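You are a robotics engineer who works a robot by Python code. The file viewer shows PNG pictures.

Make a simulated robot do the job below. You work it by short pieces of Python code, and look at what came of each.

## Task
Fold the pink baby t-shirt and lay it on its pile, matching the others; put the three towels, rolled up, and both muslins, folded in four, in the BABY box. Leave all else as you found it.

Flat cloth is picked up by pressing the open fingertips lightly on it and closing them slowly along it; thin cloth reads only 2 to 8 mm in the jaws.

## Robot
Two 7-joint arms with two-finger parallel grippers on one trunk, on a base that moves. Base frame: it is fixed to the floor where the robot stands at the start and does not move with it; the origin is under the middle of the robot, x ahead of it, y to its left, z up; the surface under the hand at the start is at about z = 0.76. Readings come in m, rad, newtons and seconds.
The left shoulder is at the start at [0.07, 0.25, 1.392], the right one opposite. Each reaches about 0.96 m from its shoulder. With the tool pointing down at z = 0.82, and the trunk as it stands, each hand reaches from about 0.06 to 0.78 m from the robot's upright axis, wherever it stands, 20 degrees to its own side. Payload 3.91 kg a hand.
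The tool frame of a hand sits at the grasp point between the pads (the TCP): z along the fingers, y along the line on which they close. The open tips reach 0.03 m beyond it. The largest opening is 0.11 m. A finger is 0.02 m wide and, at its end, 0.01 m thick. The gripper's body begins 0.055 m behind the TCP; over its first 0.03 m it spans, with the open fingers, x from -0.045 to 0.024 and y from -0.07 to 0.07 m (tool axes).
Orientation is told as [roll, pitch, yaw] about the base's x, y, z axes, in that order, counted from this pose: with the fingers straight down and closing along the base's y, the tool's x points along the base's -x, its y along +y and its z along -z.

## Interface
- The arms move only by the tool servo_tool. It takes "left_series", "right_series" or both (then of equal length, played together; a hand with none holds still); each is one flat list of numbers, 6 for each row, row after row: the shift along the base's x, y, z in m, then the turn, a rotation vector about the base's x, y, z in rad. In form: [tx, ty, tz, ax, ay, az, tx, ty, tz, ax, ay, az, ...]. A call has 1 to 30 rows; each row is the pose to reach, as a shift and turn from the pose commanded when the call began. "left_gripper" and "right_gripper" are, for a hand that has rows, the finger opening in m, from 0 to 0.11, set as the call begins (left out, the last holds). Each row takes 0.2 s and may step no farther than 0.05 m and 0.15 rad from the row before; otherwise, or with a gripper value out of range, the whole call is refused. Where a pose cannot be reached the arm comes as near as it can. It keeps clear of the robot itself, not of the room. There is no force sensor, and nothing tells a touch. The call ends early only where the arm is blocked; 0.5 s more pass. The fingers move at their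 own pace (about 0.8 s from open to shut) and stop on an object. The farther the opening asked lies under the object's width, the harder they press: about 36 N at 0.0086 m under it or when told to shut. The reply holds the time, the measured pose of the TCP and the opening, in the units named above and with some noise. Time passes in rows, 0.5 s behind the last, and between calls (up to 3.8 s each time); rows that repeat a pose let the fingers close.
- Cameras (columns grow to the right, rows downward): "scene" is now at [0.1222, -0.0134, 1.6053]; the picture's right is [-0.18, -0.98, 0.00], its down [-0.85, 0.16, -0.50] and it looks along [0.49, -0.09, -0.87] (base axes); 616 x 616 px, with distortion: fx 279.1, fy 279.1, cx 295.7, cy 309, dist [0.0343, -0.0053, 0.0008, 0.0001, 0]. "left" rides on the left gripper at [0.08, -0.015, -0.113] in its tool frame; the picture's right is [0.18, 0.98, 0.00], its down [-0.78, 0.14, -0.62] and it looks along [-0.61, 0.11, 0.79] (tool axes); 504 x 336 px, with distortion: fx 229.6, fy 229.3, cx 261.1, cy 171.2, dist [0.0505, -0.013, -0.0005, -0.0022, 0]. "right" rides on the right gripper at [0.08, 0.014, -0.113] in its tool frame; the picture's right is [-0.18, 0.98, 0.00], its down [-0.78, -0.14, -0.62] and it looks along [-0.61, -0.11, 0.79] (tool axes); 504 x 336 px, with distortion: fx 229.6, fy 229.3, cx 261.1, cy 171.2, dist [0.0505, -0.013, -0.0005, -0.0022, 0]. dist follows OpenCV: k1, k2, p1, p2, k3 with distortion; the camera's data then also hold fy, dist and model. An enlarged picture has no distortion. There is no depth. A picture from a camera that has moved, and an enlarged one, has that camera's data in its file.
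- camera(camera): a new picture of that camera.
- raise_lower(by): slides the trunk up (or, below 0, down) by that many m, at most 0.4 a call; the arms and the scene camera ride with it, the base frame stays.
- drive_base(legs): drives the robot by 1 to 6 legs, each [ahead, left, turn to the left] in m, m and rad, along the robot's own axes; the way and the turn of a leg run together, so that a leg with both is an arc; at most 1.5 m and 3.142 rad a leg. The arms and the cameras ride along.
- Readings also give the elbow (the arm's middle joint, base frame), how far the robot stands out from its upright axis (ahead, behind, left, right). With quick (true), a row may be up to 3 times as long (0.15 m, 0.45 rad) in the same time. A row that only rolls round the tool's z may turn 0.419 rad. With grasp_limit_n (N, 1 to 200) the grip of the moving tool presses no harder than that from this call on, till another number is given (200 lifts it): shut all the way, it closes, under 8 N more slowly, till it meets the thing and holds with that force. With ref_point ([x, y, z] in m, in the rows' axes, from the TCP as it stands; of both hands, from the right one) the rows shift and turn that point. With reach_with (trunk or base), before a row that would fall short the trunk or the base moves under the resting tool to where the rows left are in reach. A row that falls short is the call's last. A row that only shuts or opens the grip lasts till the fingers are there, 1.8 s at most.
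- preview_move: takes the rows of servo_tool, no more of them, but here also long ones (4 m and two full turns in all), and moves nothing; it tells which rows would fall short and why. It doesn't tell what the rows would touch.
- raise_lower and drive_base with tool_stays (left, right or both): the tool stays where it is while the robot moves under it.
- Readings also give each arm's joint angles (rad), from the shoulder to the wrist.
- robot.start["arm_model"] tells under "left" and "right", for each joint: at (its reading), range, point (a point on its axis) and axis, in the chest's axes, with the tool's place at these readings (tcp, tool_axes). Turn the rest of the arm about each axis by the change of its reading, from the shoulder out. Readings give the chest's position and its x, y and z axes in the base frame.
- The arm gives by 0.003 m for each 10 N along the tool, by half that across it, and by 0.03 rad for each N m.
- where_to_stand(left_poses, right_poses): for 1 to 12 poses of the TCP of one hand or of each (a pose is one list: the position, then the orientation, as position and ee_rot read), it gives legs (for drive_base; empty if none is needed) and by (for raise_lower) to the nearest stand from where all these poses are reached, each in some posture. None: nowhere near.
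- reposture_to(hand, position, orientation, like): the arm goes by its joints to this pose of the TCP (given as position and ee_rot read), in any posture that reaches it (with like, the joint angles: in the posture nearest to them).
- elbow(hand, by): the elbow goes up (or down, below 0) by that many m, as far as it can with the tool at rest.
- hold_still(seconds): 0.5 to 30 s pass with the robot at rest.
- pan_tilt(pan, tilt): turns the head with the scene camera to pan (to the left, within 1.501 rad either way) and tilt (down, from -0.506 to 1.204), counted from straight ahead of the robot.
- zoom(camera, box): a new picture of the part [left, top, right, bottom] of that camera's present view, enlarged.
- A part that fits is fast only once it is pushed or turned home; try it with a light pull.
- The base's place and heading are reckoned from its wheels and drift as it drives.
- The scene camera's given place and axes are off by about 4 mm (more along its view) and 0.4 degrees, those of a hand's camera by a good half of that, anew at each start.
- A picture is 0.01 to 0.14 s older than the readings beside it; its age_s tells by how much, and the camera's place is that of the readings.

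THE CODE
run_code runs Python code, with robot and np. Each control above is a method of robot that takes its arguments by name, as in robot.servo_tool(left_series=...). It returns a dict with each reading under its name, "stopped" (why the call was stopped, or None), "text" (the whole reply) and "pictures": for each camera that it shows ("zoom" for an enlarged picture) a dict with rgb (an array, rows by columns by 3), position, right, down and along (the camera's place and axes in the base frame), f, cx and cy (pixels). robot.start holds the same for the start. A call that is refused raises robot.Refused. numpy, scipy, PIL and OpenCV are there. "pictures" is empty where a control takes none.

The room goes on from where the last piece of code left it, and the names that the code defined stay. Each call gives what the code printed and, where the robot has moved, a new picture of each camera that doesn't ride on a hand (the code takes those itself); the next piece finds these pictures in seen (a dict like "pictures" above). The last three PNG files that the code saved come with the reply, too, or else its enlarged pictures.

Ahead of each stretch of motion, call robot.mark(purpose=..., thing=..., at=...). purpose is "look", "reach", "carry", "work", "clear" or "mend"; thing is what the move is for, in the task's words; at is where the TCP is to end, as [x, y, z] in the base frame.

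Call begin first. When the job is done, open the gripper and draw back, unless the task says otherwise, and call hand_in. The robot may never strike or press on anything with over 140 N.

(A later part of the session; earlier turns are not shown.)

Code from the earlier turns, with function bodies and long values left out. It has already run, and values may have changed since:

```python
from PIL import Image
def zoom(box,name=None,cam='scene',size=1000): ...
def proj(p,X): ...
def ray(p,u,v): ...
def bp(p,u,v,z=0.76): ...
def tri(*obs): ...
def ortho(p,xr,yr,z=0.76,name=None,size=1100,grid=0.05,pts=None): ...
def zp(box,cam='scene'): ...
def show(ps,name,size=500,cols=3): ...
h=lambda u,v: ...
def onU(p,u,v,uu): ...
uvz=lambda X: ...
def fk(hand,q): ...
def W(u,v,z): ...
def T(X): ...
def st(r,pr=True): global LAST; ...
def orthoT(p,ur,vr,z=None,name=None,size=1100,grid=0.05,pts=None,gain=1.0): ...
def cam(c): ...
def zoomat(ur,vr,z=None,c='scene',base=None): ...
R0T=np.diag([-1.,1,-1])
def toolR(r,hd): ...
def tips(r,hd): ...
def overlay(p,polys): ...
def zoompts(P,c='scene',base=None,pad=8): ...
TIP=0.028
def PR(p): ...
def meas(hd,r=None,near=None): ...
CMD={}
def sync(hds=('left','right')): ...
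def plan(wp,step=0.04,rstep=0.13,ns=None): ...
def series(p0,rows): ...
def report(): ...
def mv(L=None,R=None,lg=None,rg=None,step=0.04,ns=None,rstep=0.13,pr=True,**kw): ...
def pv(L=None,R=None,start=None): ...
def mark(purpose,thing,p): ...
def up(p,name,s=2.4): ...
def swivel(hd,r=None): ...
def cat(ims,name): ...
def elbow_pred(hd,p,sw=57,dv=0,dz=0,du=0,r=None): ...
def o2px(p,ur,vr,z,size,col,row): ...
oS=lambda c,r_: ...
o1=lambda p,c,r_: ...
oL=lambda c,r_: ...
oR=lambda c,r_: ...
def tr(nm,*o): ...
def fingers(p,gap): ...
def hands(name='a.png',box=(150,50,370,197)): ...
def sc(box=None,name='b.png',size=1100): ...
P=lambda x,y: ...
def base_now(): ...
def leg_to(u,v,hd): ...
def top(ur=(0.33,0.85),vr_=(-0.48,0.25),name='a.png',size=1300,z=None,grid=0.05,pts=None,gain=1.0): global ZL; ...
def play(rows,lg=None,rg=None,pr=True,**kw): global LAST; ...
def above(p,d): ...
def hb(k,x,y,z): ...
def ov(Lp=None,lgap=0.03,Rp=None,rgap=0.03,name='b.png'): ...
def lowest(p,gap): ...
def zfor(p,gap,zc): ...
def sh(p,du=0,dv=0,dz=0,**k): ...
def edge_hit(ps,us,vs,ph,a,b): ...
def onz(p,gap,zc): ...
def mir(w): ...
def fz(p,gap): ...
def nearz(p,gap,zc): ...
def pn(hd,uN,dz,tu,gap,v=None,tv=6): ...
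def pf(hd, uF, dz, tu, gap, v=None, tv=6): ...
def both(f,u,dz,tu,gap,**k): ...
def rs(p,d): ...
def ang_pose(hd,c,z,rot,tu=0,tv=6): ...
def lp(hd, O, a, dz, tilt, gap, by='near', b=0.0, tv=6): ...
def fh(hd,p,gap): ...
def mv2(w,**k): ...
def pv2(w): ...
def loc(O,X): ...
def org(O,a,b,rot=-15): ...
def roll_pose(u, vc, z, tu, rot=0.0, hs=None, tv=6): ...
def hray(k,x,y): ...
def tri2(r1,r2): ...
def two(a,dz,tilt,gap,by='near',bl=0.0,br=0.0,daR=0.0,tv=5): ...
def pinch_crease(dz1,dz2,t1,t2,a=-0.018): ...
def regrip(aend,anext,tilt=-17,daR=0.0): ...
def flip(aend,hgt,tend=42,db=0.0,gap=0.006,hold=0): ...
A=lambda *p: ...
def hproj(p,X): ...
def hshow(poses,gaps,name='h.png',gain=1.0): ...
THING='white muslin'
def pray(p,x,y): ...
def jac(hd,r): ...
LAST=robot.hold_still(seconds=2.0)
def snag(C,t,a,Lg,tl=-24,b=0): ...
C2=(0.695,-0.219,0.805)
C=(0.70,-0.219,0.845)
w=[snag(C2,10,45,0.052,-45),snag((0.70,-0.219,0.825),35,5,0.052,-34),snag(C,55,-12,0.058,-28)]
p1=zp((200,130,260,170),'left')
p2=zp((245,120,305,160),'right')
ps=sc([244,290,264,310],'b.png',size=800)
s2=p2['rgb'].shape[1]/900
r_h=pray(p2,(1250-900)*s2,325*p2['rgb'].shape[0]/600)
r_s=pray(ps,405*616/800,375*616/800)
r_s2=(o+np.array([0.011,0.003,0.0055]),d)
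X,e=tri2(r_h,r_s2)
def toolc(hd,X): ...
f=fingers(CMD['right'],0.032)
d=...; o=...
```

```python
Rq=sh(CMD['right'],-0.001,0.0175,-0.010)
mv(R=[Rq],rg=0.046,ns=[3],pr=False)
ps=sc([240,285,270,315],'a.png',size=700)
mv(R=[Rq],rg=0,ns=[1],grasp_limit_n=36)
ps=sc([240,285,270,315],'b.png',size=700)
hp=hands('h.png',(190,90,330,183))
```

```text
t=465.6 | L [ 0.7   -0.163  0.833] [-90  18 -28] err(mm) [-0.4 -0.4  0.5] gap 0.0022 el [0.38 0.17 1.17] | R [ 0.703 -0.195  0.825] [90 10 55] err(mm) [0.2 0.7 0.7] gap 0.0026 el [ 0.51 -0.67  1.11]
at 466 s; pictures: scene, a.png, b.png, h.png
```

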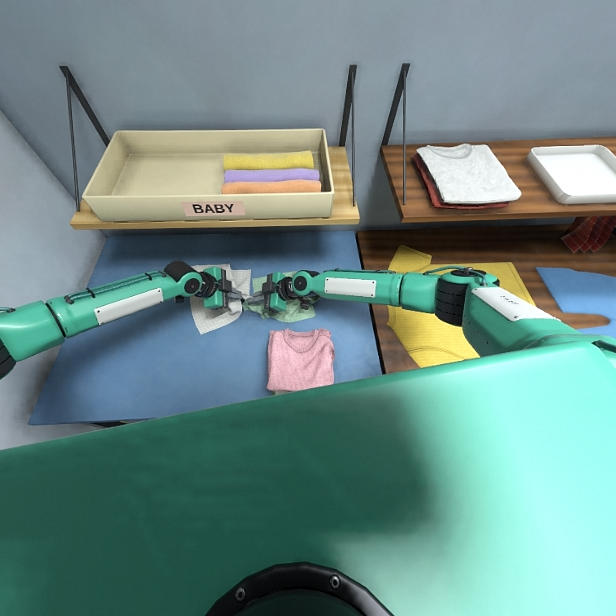

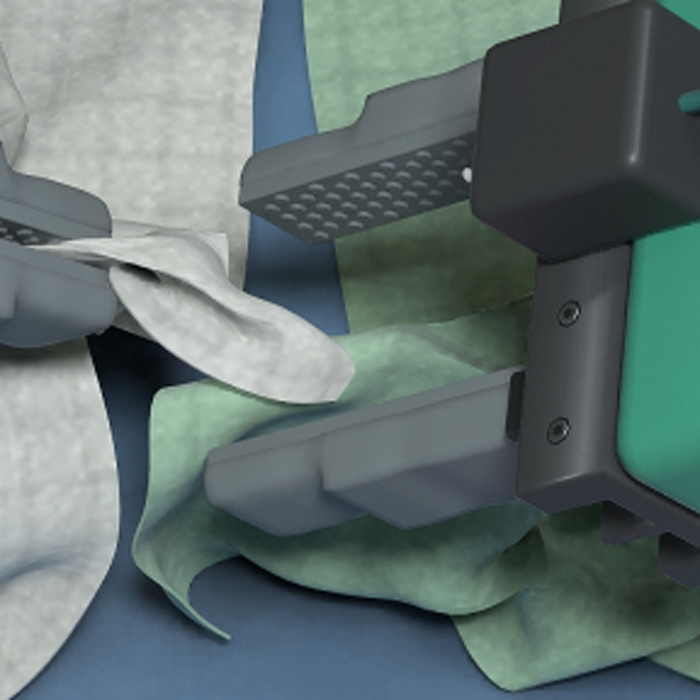

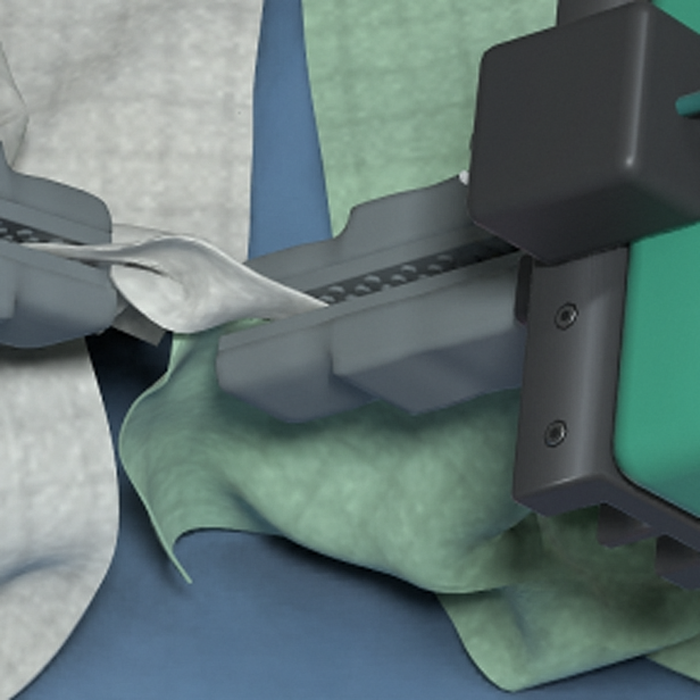

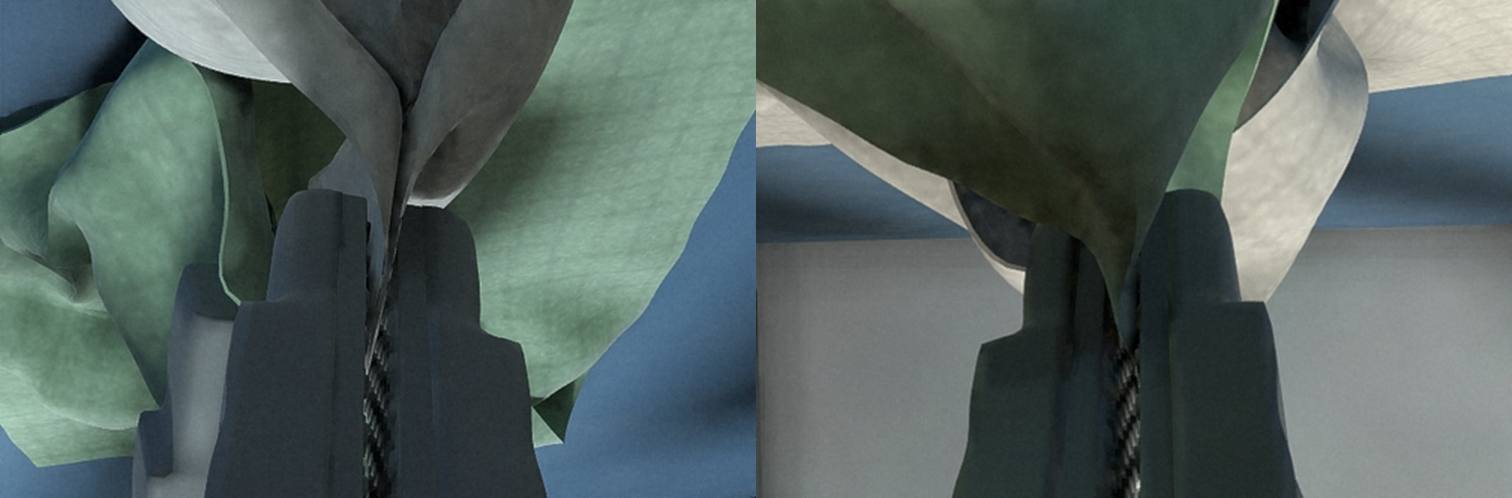

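```python
mv(R=[sh(CMD['right'],0,-0.004,0.002)],rg=0,ns=[1],grasp_limit_n=12,pr=False)
mv(L=[sh(CMD['left'],0,0.034,-0.006)],step=0.007)
ps=sc([232,283,272,317],'b.png',size=900)
```

```text
t=468.5 | L [ 0.698 -0.135  0.827] [-90  18 -29] err(mm) [-1.8 -6.5  0.1] gap 0.0022 el [0.37 0.18 1.17] | R [ 0.702 -0.194  0.827] [90 10 55] err(mm) [-0.9  5.7  1.4] gap 0.0030 el [ 0.51 -0.67  1.11]
at 469 s; pictures: scene, b.png
```

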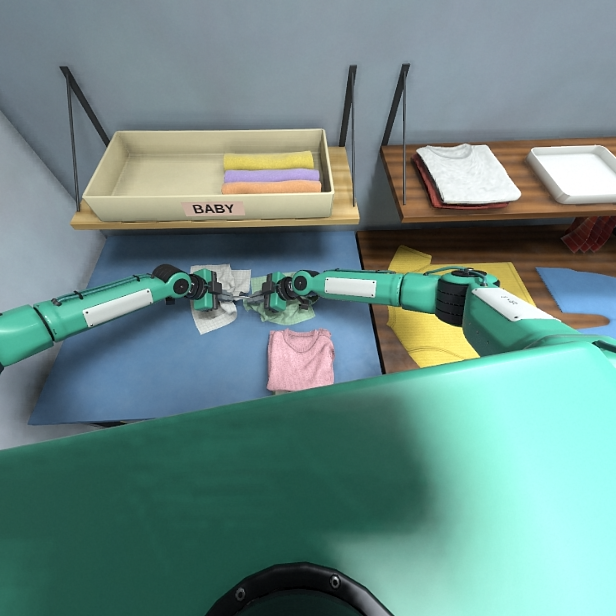

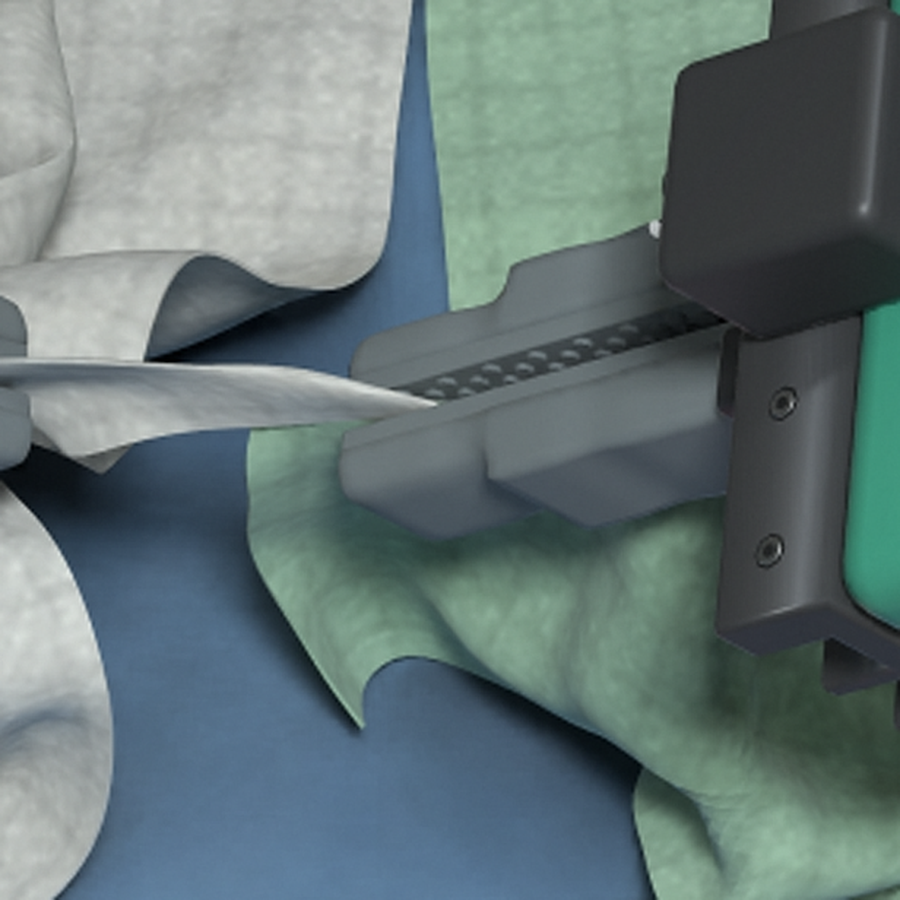

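```python
mv(L=[sh(CMD['left'],0,0.030,-0.004)],step=0.007)
ps=sc([227,283,272,317],'b.png',size=900)
```

```text
t=469.9 | L [ 0.698 -0.105  0.823] [-90  18 -29] err(mm) [-2.  -6.4 -0.4] gap 0.0022 el [0.36 0.19 1.17] | R [ 0.702 -0.194  0.827] [90 10 55] err(mm) [-1.4  5.7  1.1] gap 0.0022 el [ 0.51 -0.67  1.11]
at 470 s; pictures: scene, b.png
```

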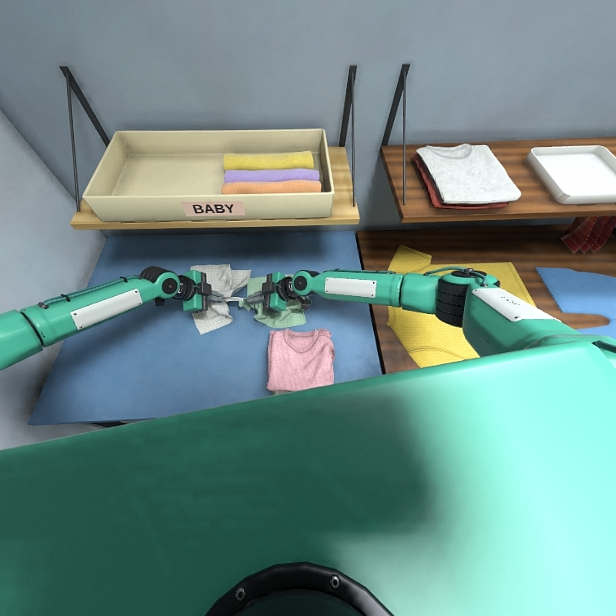

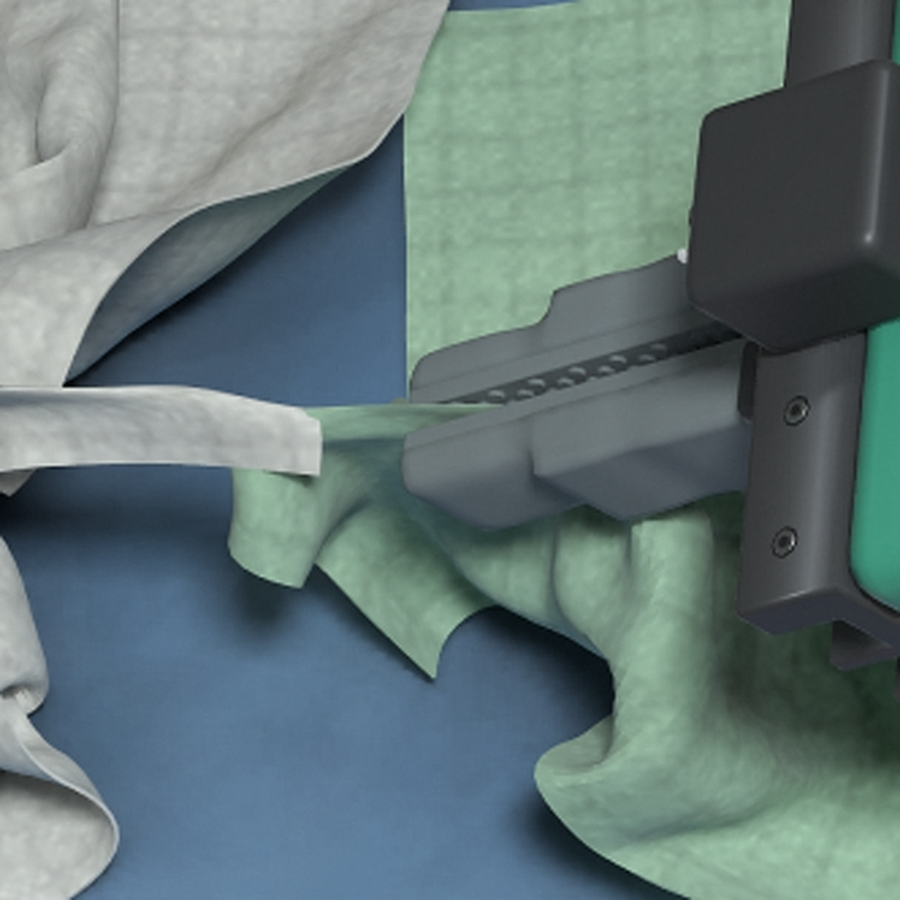

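```python
Lw=[0.660,-0.085,0.812,-90,16,-20]
Rw=[0.735,-0.275,0.850,90,24,18]
mark('mend','green muslin',Rw)
mv(L=[sh(CMD['left'],0,-0.012,0),sh(CMD['left'],-0.015,-0.008,-0.003),Lw],R=[sh(CMD['right'],0,0,0.002),sh(CMD['right'],0.005,-0.025,0.035),Rw],rg=0.04,ns=[2,3,5])
top((0.5,0.95),(-0.45,0.15),name='t.png',size=1200)
hp=hands('h.png',(60,0,460,266))
```

```text
t=473.5 | L [ 0.66  -0.085  0.813] [-90  16 -20] err(mm) [-0.1 -0.2  0.6] gap 0.0022 el [0.35 0.21 1.18] | R [ 0.735 -0.275  0.851] [90 24 18] err(mm) [ 0.1 -0.4  1.4] gap 0.0403 el [ 0.55 -0.67  1.18]
at 474 s; pictures: scene, t.png, h.png
```

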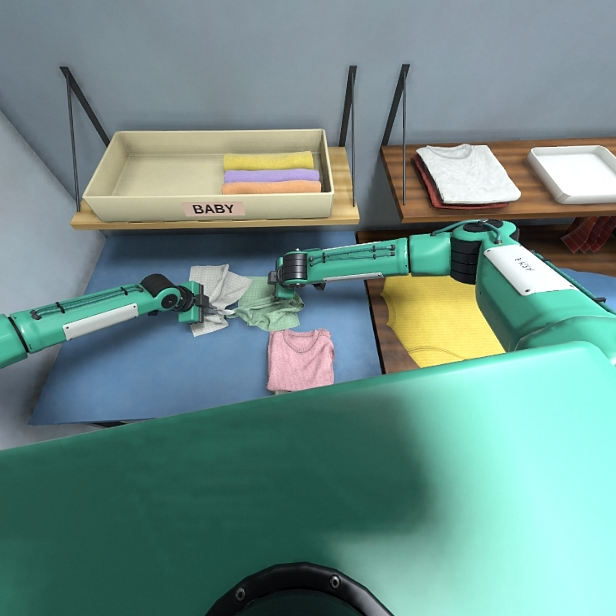

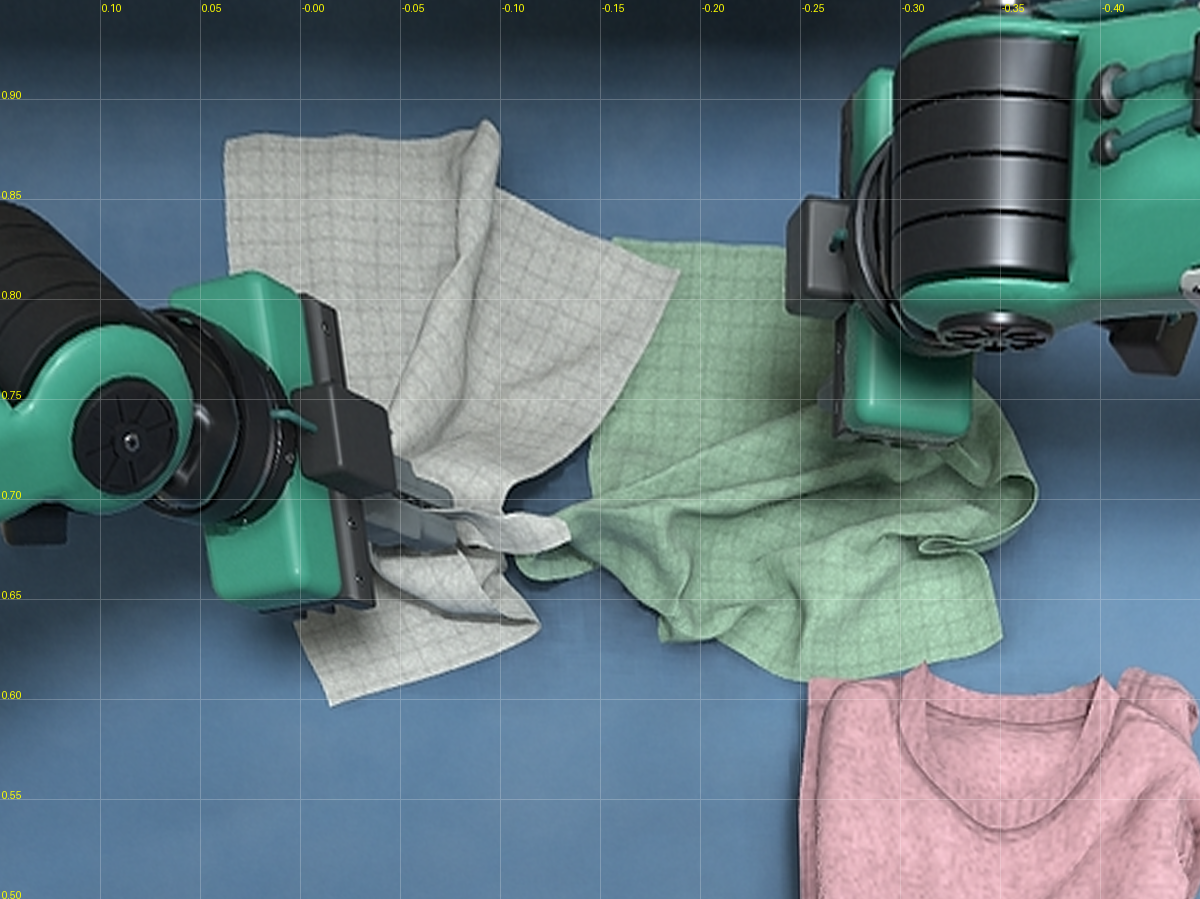

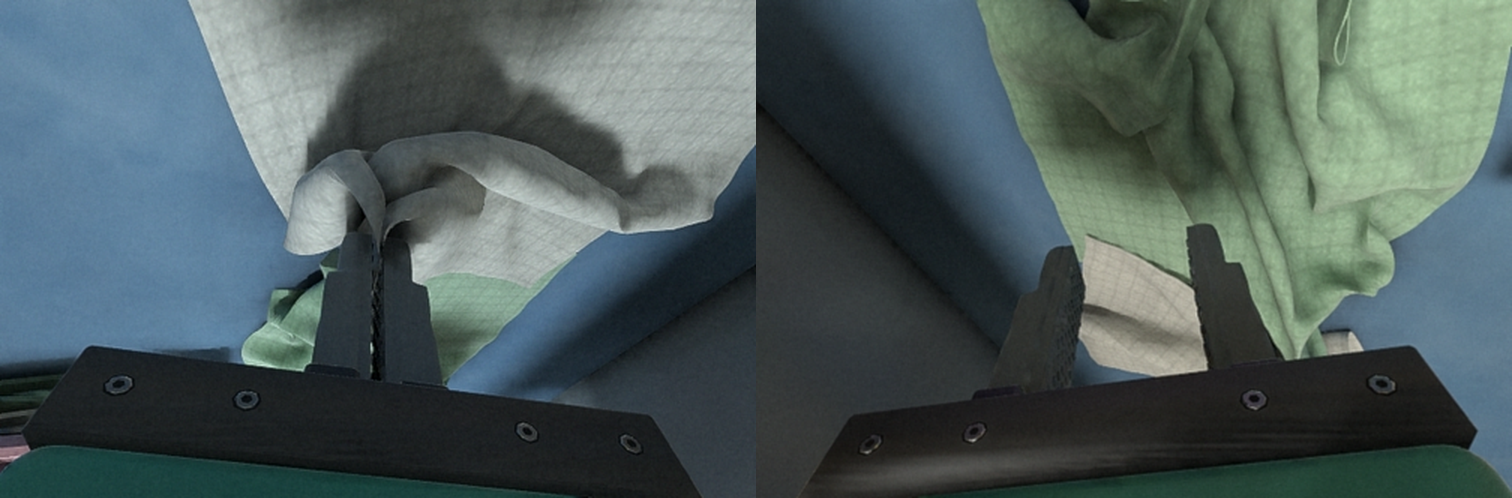

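```python
Rg=onz([0.790,-0.212,0,90,3,6],0.04,0.762-0.002)
print(Rg,fz(Rg,0.04))
pv(R=[sh(Rg,-0.01,-0.01,0.025,tu=10),Rg])
mark('mend','green muslin',Rg)
mv(R=[sh(Rg,-0.012,-0.012,0.028,tu=11),Rg],rg=0.04,step=[0.035,0.015])
mv(R=[onz(Rg,0.01,0.762-0.001)],rg=0,ns=[3],grasp_limit_n=36)
R5=[0.805,-0.262,0.790,90,24,12]
mv(R=[R5],L=[[0.655,-0.085,0.800,-90,10,-20]],step=0.02)
top((0.55,0.92),(-0.42,0.05),name='t.png',size=1200,z=0.78)
```

```text
[0.79, -0.212, np.float64(0.7645983246945859), 90, 3, 6] (np.float64(0.76), np.float64(0.7626120168270177))
every row is in reach
t=475.1 | L [ 0.659 -0.084  0.813] [-90  16 -20] err(mm) [-0.9  0.6  0.6] gap 0.0022 el [0.35 0.21 1.18] | R [ 0.79  -0.211  0.768] [90  3  6] err(mm) [0.4 1.2 3.1] gap 0.0403 el [ 0.54 -0.46  1.15] 
t=476.5 | L [ 0.659 -0.084  0.812] [-90  16 -20] err(mm) [-0.6  0.6  0.4] gap 0.0022 el [0.35 0.21 1.18] | R [ 0.79  -0.21   0.767] [90  3  6] err(mm) [0.3 1.6 2. ] gap 0.0000 el [ 0.54 -0.46  1.15] 
t=477.6 | L [ 0.654 -0.086  0.801] [-90  10 -20] err(mm) [-0.6 -1.   1. ] gap 0.0022 el [0.36 0.2  1.18] | R [ 0.805 -0.262  0.79 ] [90 24 12] err(mm) [ 0.1 -0.   0.2] gap 0.0000 el [ 0.56 -0.59  1.17]
at 478 s; pictures: scene, t.png
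```

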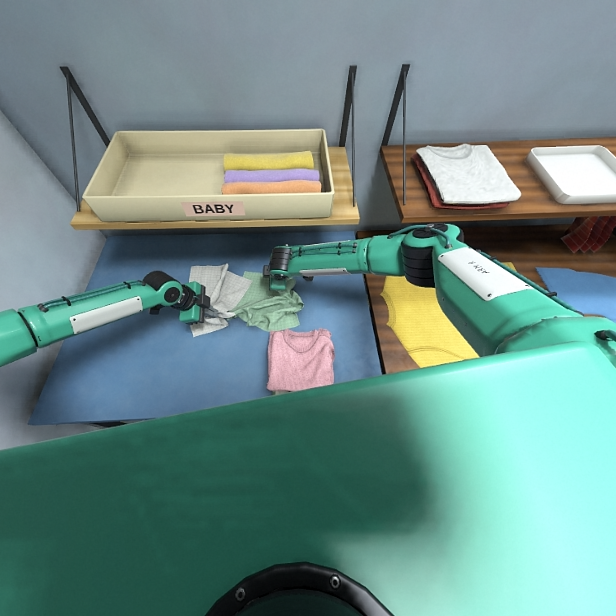

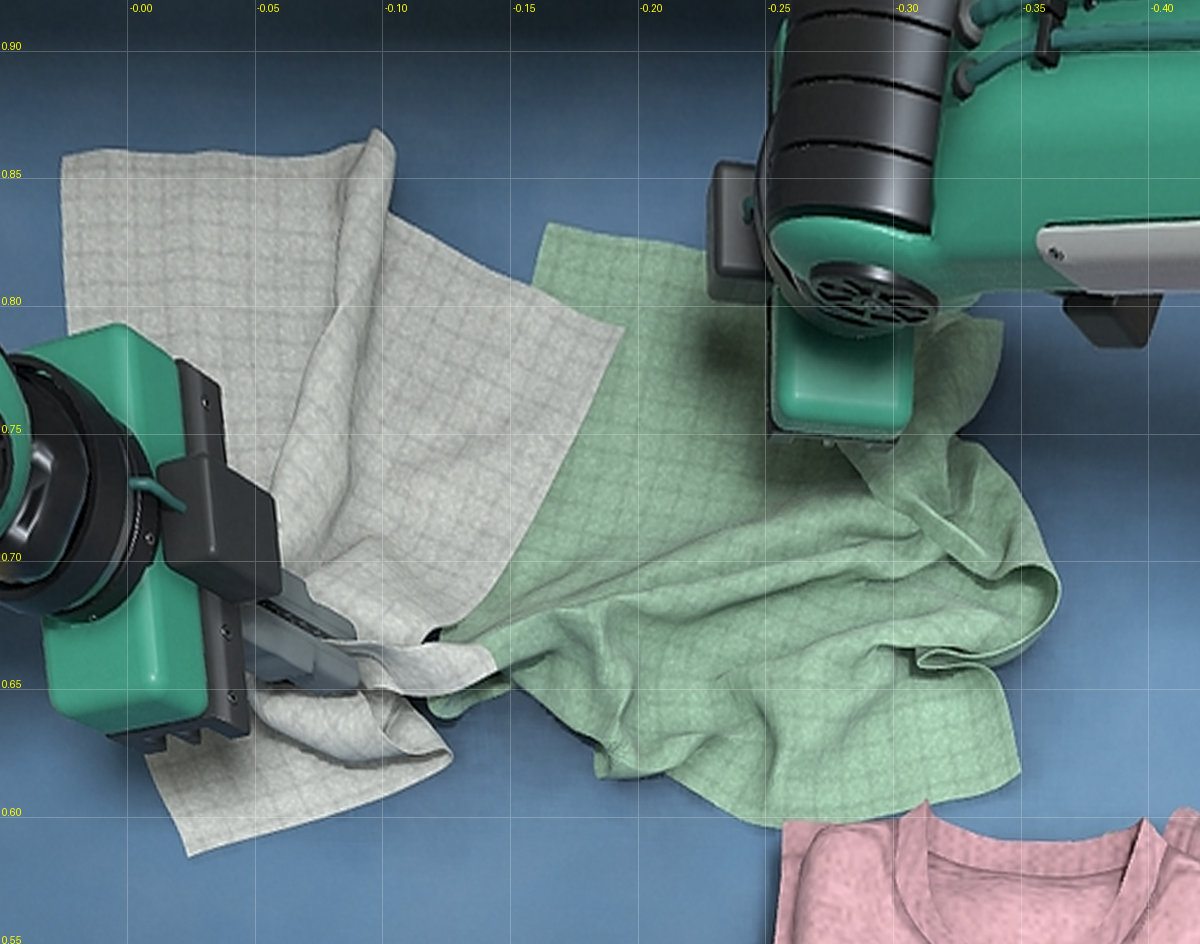

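```python
Rg=onz([0.772,-0.212,0,90,-0.5,5],0.044,0.762-0.002)
print(Rg,fz(Rg,0.044))
mark('mend','green muslin',Rg)
mv(R=[sh(Rg,0.004,-0.008,0.02,tu=6),Rg],rg=0.044,step=[0.03,0.012])
mv(R=[onz(Rg,0.01,0.762-0.0015)],rg=0,ns=[4],grasp_limit_n=30)
if LAST['right_finger_gap']>0.001:
    R5=[0.792,-0.255,0.790,90,22,12]
    mv(R=[R5],step=0.02,rg=0,grasp_limit_n=36)
top((0.55,0.92),(-0.42,0.05),name='t.png',size=1200,z=0.78)
```

```text
[0.772, -0.212, np.float64(0.7631427545338021), 90, -0.5, 5] (np.float64(0.7604706350342647), np.float64(0.7599999999999999))
t=479.1 | L [ 0.653 -0.086  0.801] [-90  10 -20] err(mm) [-1.5 -0.7  0.8] gap 0.0022 el [0.36 0.2  1.18] | R [ 0.773 -0.21   0.767] [90  0  5] err(mm) [0.6 1.6 3.5] gap 0.0440 el [ 0.54 -0.47  1.15] 
t=481.1 | L [ 0.654 -0.086  0.801] [-90  10 -20] err(mm) [-1.2 -0.7  0.5] gap 0.0022 el [0.36 0.2  1.18] | R [ 0.773 -0.21   0.766] [90  0  5] err(mm) [0.8 1.8 3. ] gap 0.0019 el [ 0.54 -0.46  1.15] 
t=482.3 | L [ 0.655 -0.087  0.801] [-90  10 -20] err(mm) [ 0.1 -2.3  1.1] gap 0.0022 el [0.36 0.2  1.18] | R [ 0.79  -0.253  0.791] [90 22 13] err(mm) [-2.1  1.7  1.3] gap 0.0019 el [ 0.56 -0.59  1.18]
at 483 s; pictures: scene, t.png
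```

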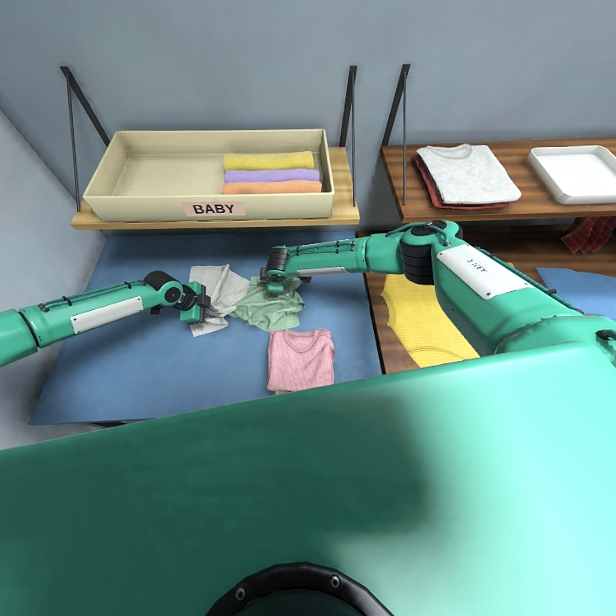

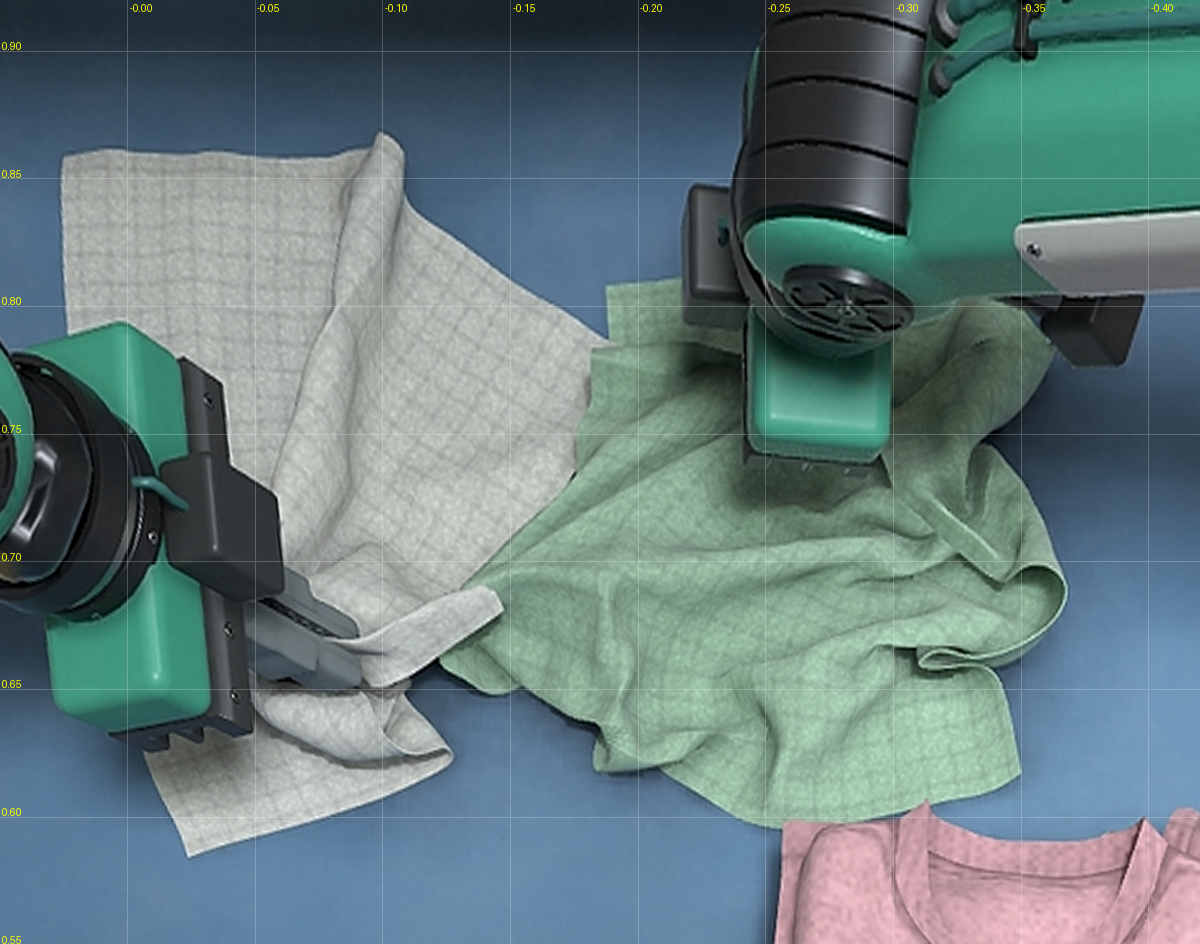

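```python
mv(L=[sh(CMD['left'],-0.020,0.024,0.004)],step=0.01)
ps=sc([215,288,260,325],'b.png',size=1000)
```

```text
t=483.7 | L [ 0.639 -0.068  0.805] [-90  11 -21] err(mm) [ 3.9 -7.1  0.9] gap 0.0022 el [0.35 0.22 1.18] | R [ 0.785 -0.245  0.793] [90 21 14] err(mm) [-7.5 10.   2.8] gap 0.0019 el [ 0.56 -0.59  1.18]
at 484 s; pictures: scene, b.png
```

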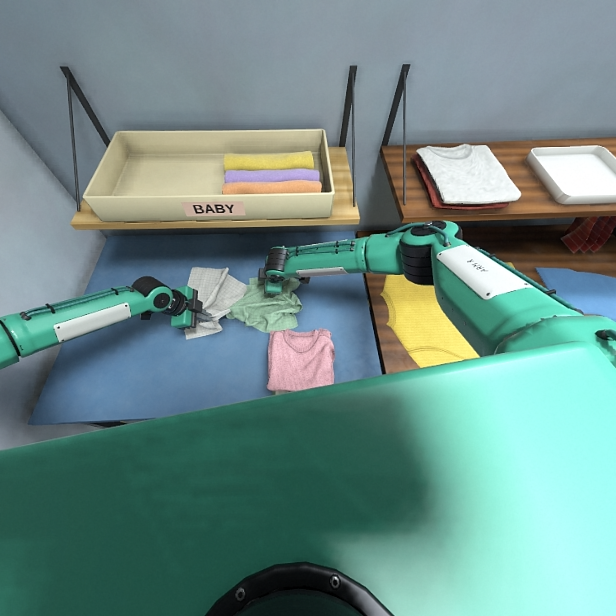

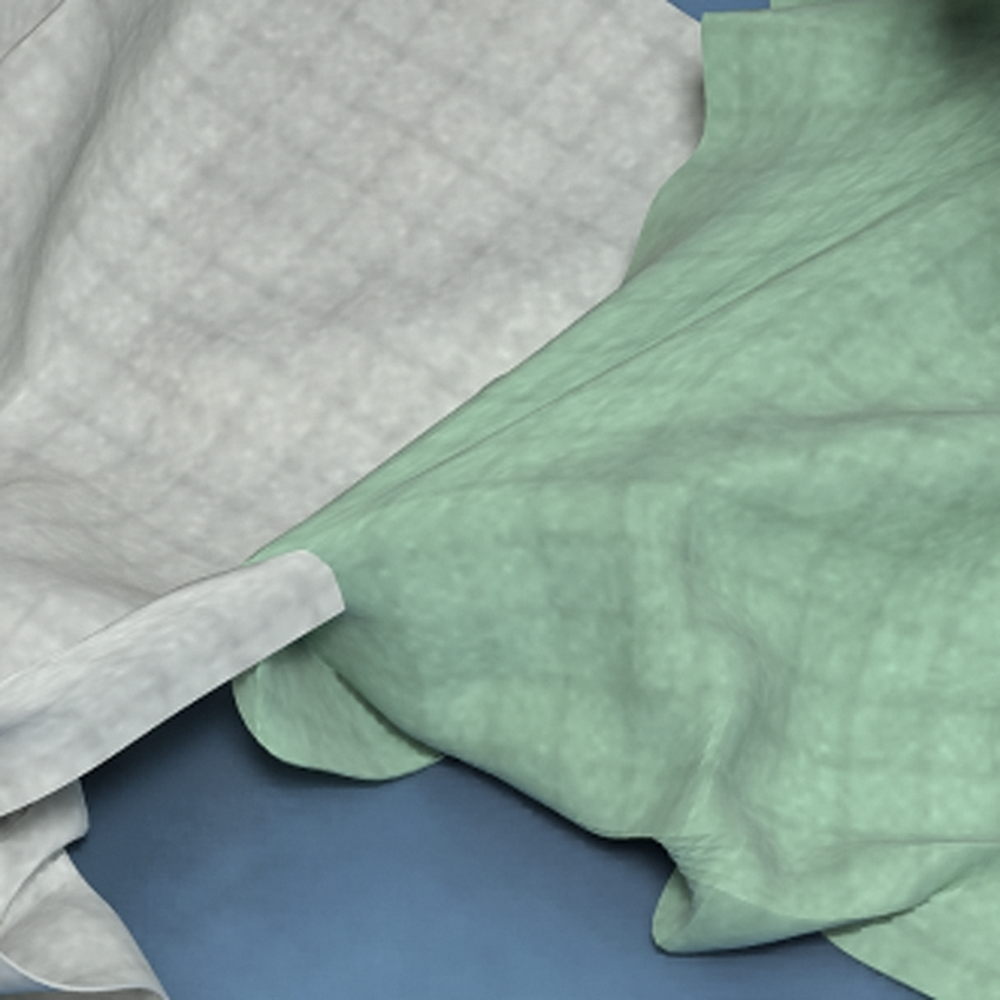

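```python
mv(L=[sh(CMD['left'],0.022,-0.026,-0.004)],step=0.02)
P0=robot.start['pictures']['scene']
orthoT(P0,(0.70,1.04),(-0.35,0.18),z=0.76,name='o.png',size=1300,grid=0.05,gain=1.6)
cands=[]
for k,v in list(globals().items()):
    if isinstance(v,dict) and 'rgb' in v and 'position' in v: cands.append((k,np.round(T(v['position']),2),v['rgb'].shape,round(v['f'])))
    elif isinstance(v,(list,tuple)) and len(v) and isinstance(v[0],dict) and 'rgb' in v[0]: cands.append((k,'list',np.round(T(v[0]['position']),2)))
for c in cands: print(c)
import os;print([f for f in os.listdir('.') if f.endswith('png')])
```

```text
t=484.4 | L [ 0.657 -0.088  0.8  ] [-90  10 -20] err(mm) [-0.2 -0.6 -0.2] gap 0.0022 el [0.37 0.2  1.18] | R [ 0.791 -0.253  0.791] [90 22 12] err(mm) [-1.2  1.7  0.5] gap 0.0019 el [ 0.56 -0.59  1.18] 
('c', array([ 0.62, -0.5 ,  1.32]), (336, 504, 3), 230)
('z1', array([ 0.12, -0.03,  1.61]), (616, 616, 3), 1911)
('z2', array([ 0.12, -0.03,  1.61]), (616, 616, 3), 1912)
('z3', array([ 0.12, -0.03,  1.61]), (616, 616, 3), 1568)
('S0', array([ 0.12, -0.03,  1.61]), (616, 616, 3), 279)
('Z0', array([ 0.12, -0.03,  1.61]), (616, 616, 3), 512)
('ZB', array([ 0.12, -0.03,  1.61]), (616, 616, 3), 545)
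('b', array([ 0.44, -0.51,  1.  ]), (332, 504, 3), 390)
('zs', array([ 0.15, -0.34,  1.57]), (616, 616, 3), 864)
('pl', array([0.49, 0.1 , 1.12]), (332, 504, 3), 556)
('pr', array([ 0.49, -0.37,  1.08]), (332, 504, 3), 583)
('S1', array([ 0.16, -0.15,  1.61]), (616, 616, 3), 279)
('Z1', array([ 0.16, -0.15,  1.61]), (616, 616, 3), 494)
('ps', array([ 0.22, -0.32,  1.57]), (616, 616, 3), 3839)
('ZB1', array([ 0.16, -0.15,  1.61]), (616, 616, 3), 562)
('ZS1', array([ 0.16, -0.15,  1.61]), (616, 616, 3), 1957)
('zl', array([0.42, 0.06, 0.95]), (332, 504, 3), 829)
('zr', array([ 0.6 , -0.34,  0.97]), (332, 504, 3), 962)
('S2', array([ 0.16, -0.15,  1.61]), (616, 616, 3), 279)
('Z2', array([ 0.16, -0.15,  1.61]), (616, 616, 3), 1957)
('ZS2', array([ 0.16, -0.27,  1.61]), (616, 616, 3), 2003)
('zl2', array([0.42, 0.06, 0.95]), (332, 504, 3), 581)
('zr2', array([ 0.6 , -0.34,  0.97]), (332, 504, 3), 579)
('hp', 'list', array([0.61, 0.04, 0.91]))
('ZL', array([ 0.22, -0.32,  1.57]), (616, 616, 3), 1071)
('hp0', 'list', array([0.64, 0.1 , 0.92]))
('p1', array([ 0.65, -0.03,  0.91]), (332, 504, 3), 1907)
('p2', array([ 0.68, -0.37,  0.85]), (332, 504, 3), 1907)
('p3', array([0.63, 0.17, 0.89]), (336, 504, 3), 230)
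('pr0', array([ 0.64, -0.25,  0.89]), (336, 504, 3), 230)
('pz', array([ 0.64, -0.28,  0.96]), (332, 504, 3), 388)
('P0', array([ 0.12, -0.03,  1.61]), (616, 616, 3), 279)
['t.png', 'a.png', 'h0.png', 'c.png', 'h.png', 'l.png', 'left.png', 'o.png', 'b.png', 'right.png']
at 484 s; pictures: scene, o.png
```

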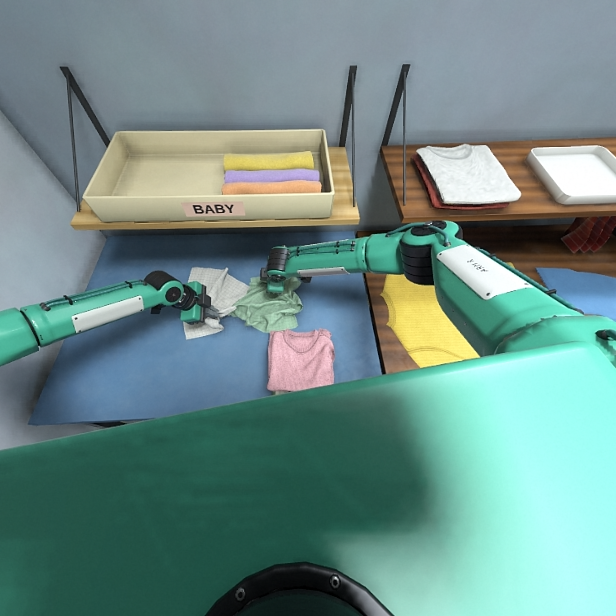

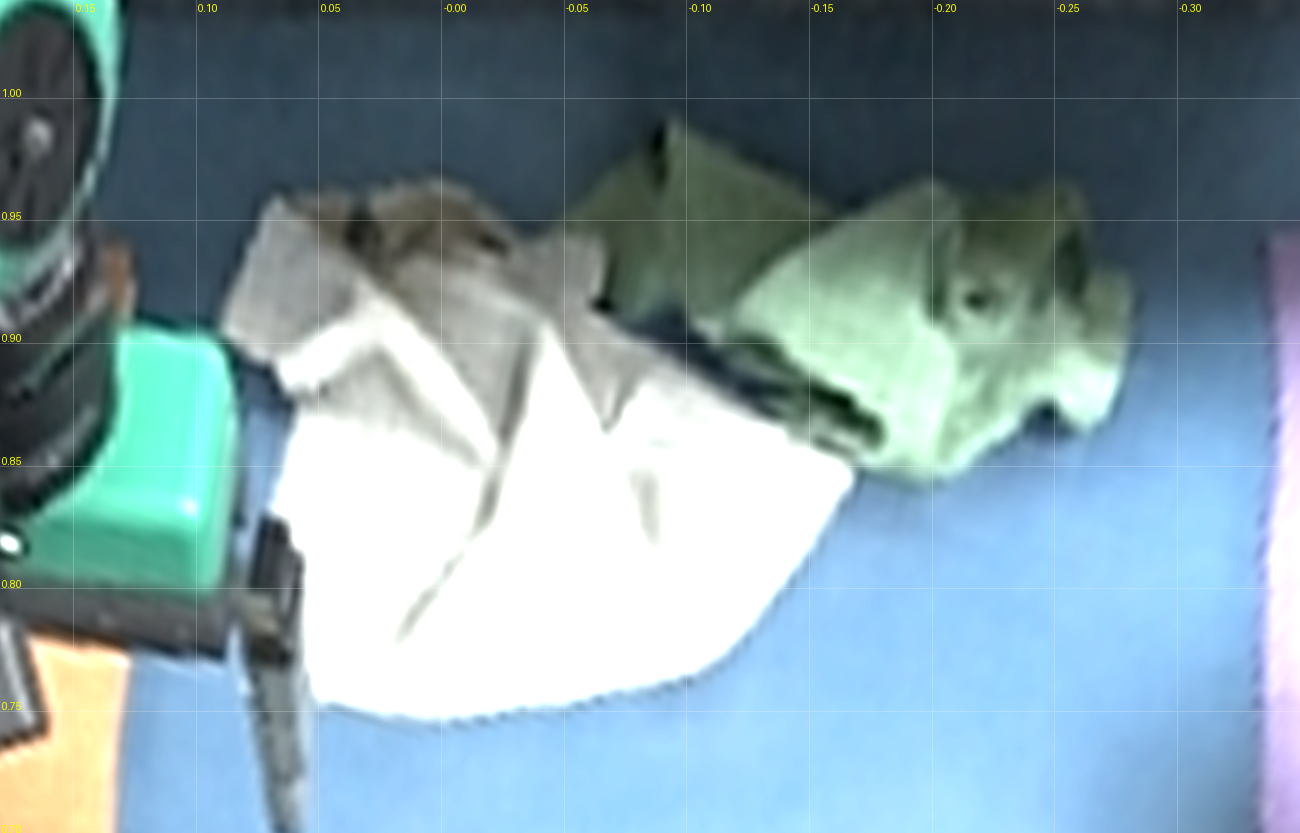

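```python
THING='white muslin'
Lr=[0.668,-0.098,0.772,-90,8,-14]; Rr=[0.790,-0.245,0.772,90,20,8]
mark('clear','muslins',Lr)
mv(L=[Lr],R=[Rr],step=0.02,pr=False)
Ra=[0.745,-0.300,0.870,90,28,4]
La=[0.690,-0.02,0.850,-110,20,-6]
mv(L=[sh(Lr,0,0,0.003),sh(Lr,0,0.01,0.04),La],R=[sh(Rr,0,0,0.003),sh(Rr,-0.01,-0.005,0.04),Ra],lg=0.03,rg=0.03,ns=[2,2,3])
top((0.5,0.98),(-0.48,0.15),name='t.png',size=1200)
p2=robot.camera(camera='right')['pictures']['right']
orthoT(p2,(0.58,0.92),(-0.45,-0.10),z=0.768,name='o.png',size=900,grid=0.05,gain=1.3)
```

```text
t=489.1 | L [ 0.689 -0.021  0.851] [-110   20   -6] err(mm) [-0.7 -0.5  0.7] gap 0.0300 el [0.37 0.22 1.23] | R [ 0.745 -0.3    0.871] [90 28  4] err(mm) [-0.  -0.1  1.1] gap 0.0296 el [ 0.58 -0.65  1.23]
at 489 s; pictures: scene, t.png, o.png
```

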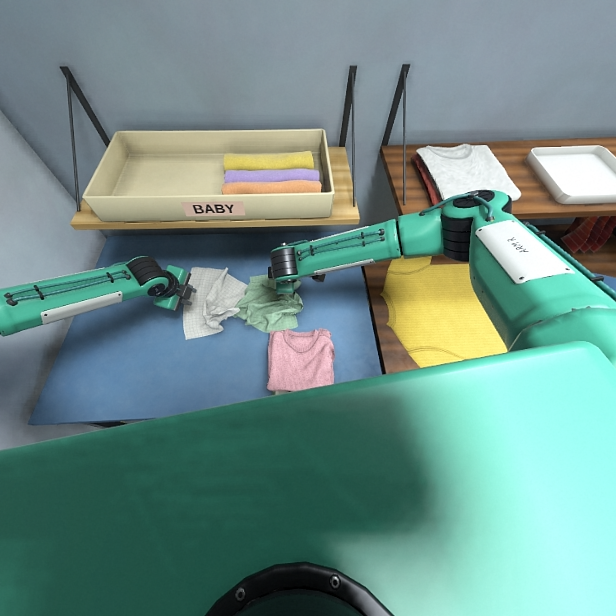

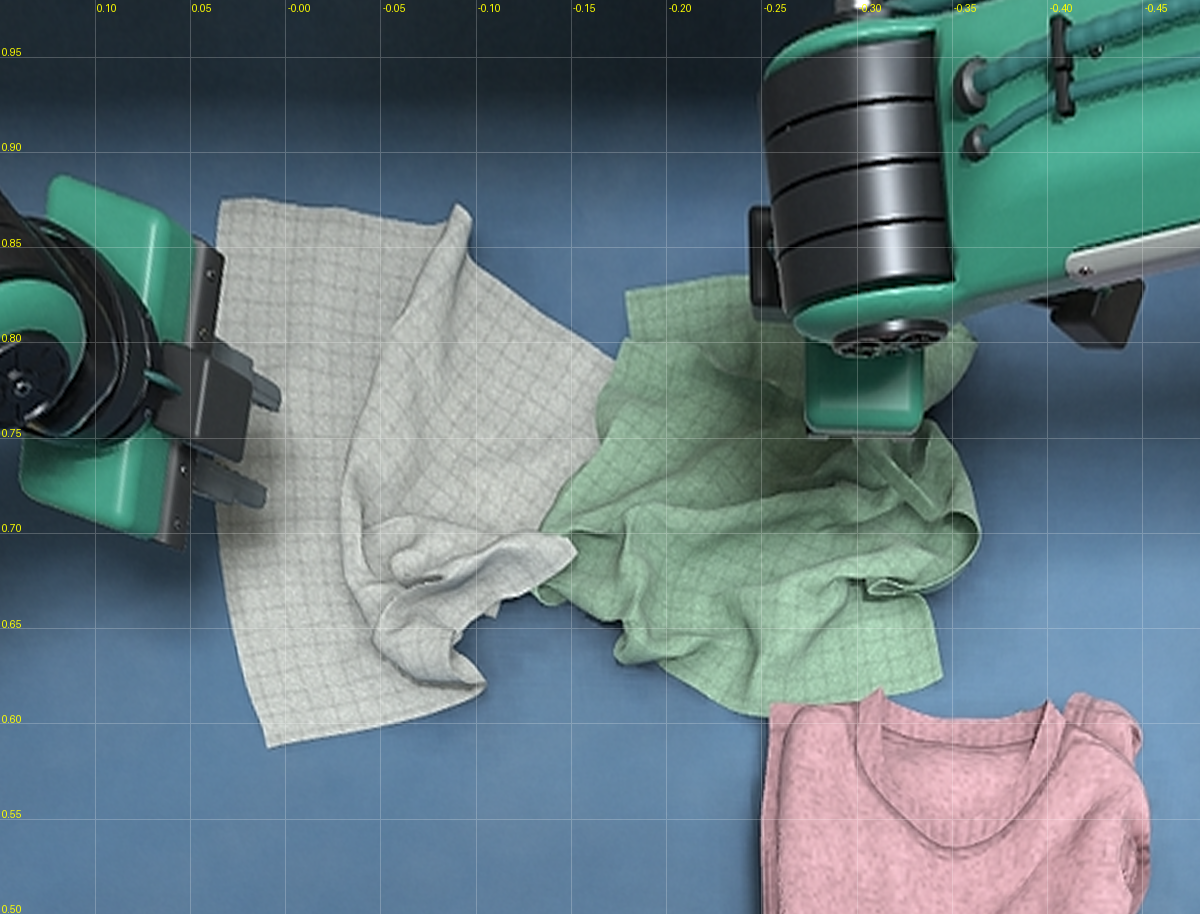

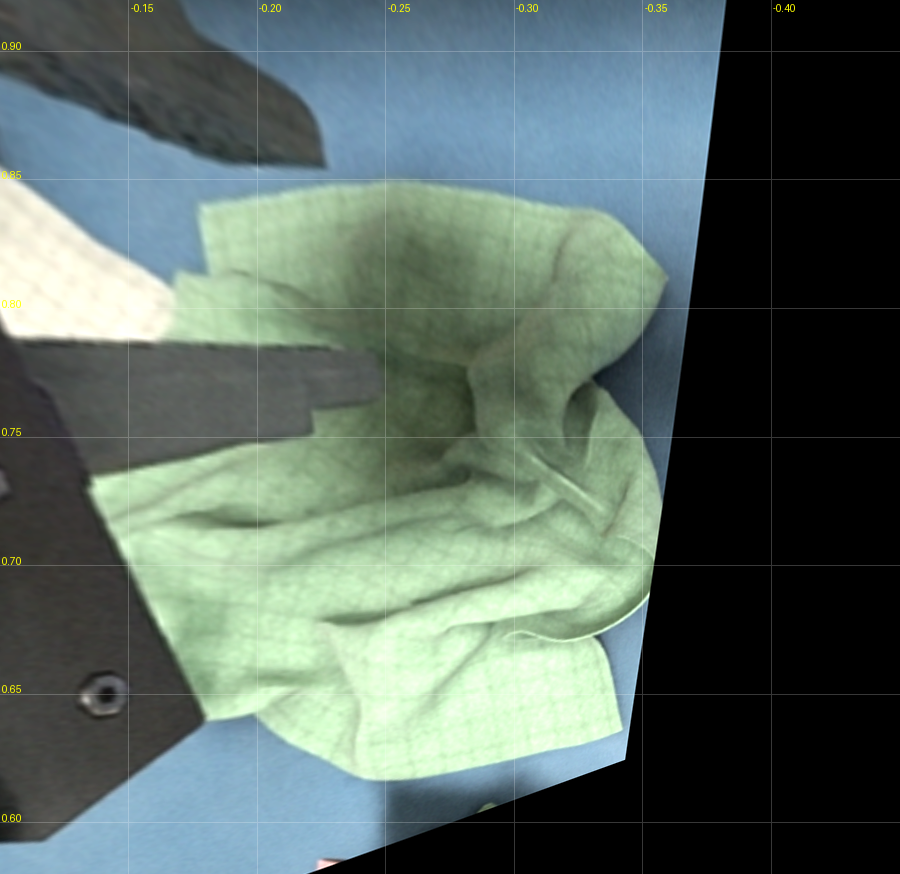

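```python
p2=zp((190,0,370,120),'right')
Image.fromarray(np.clip(p2['rgb']*1.1,0,255).astype(np.uint8)).resize((1260,830),Image.LANCZOS).save('h.png')
ps=sc([268,280,312,324],'b.png',size=1000)
```

```text
at 489 s; pictures: h.png, b.png
```

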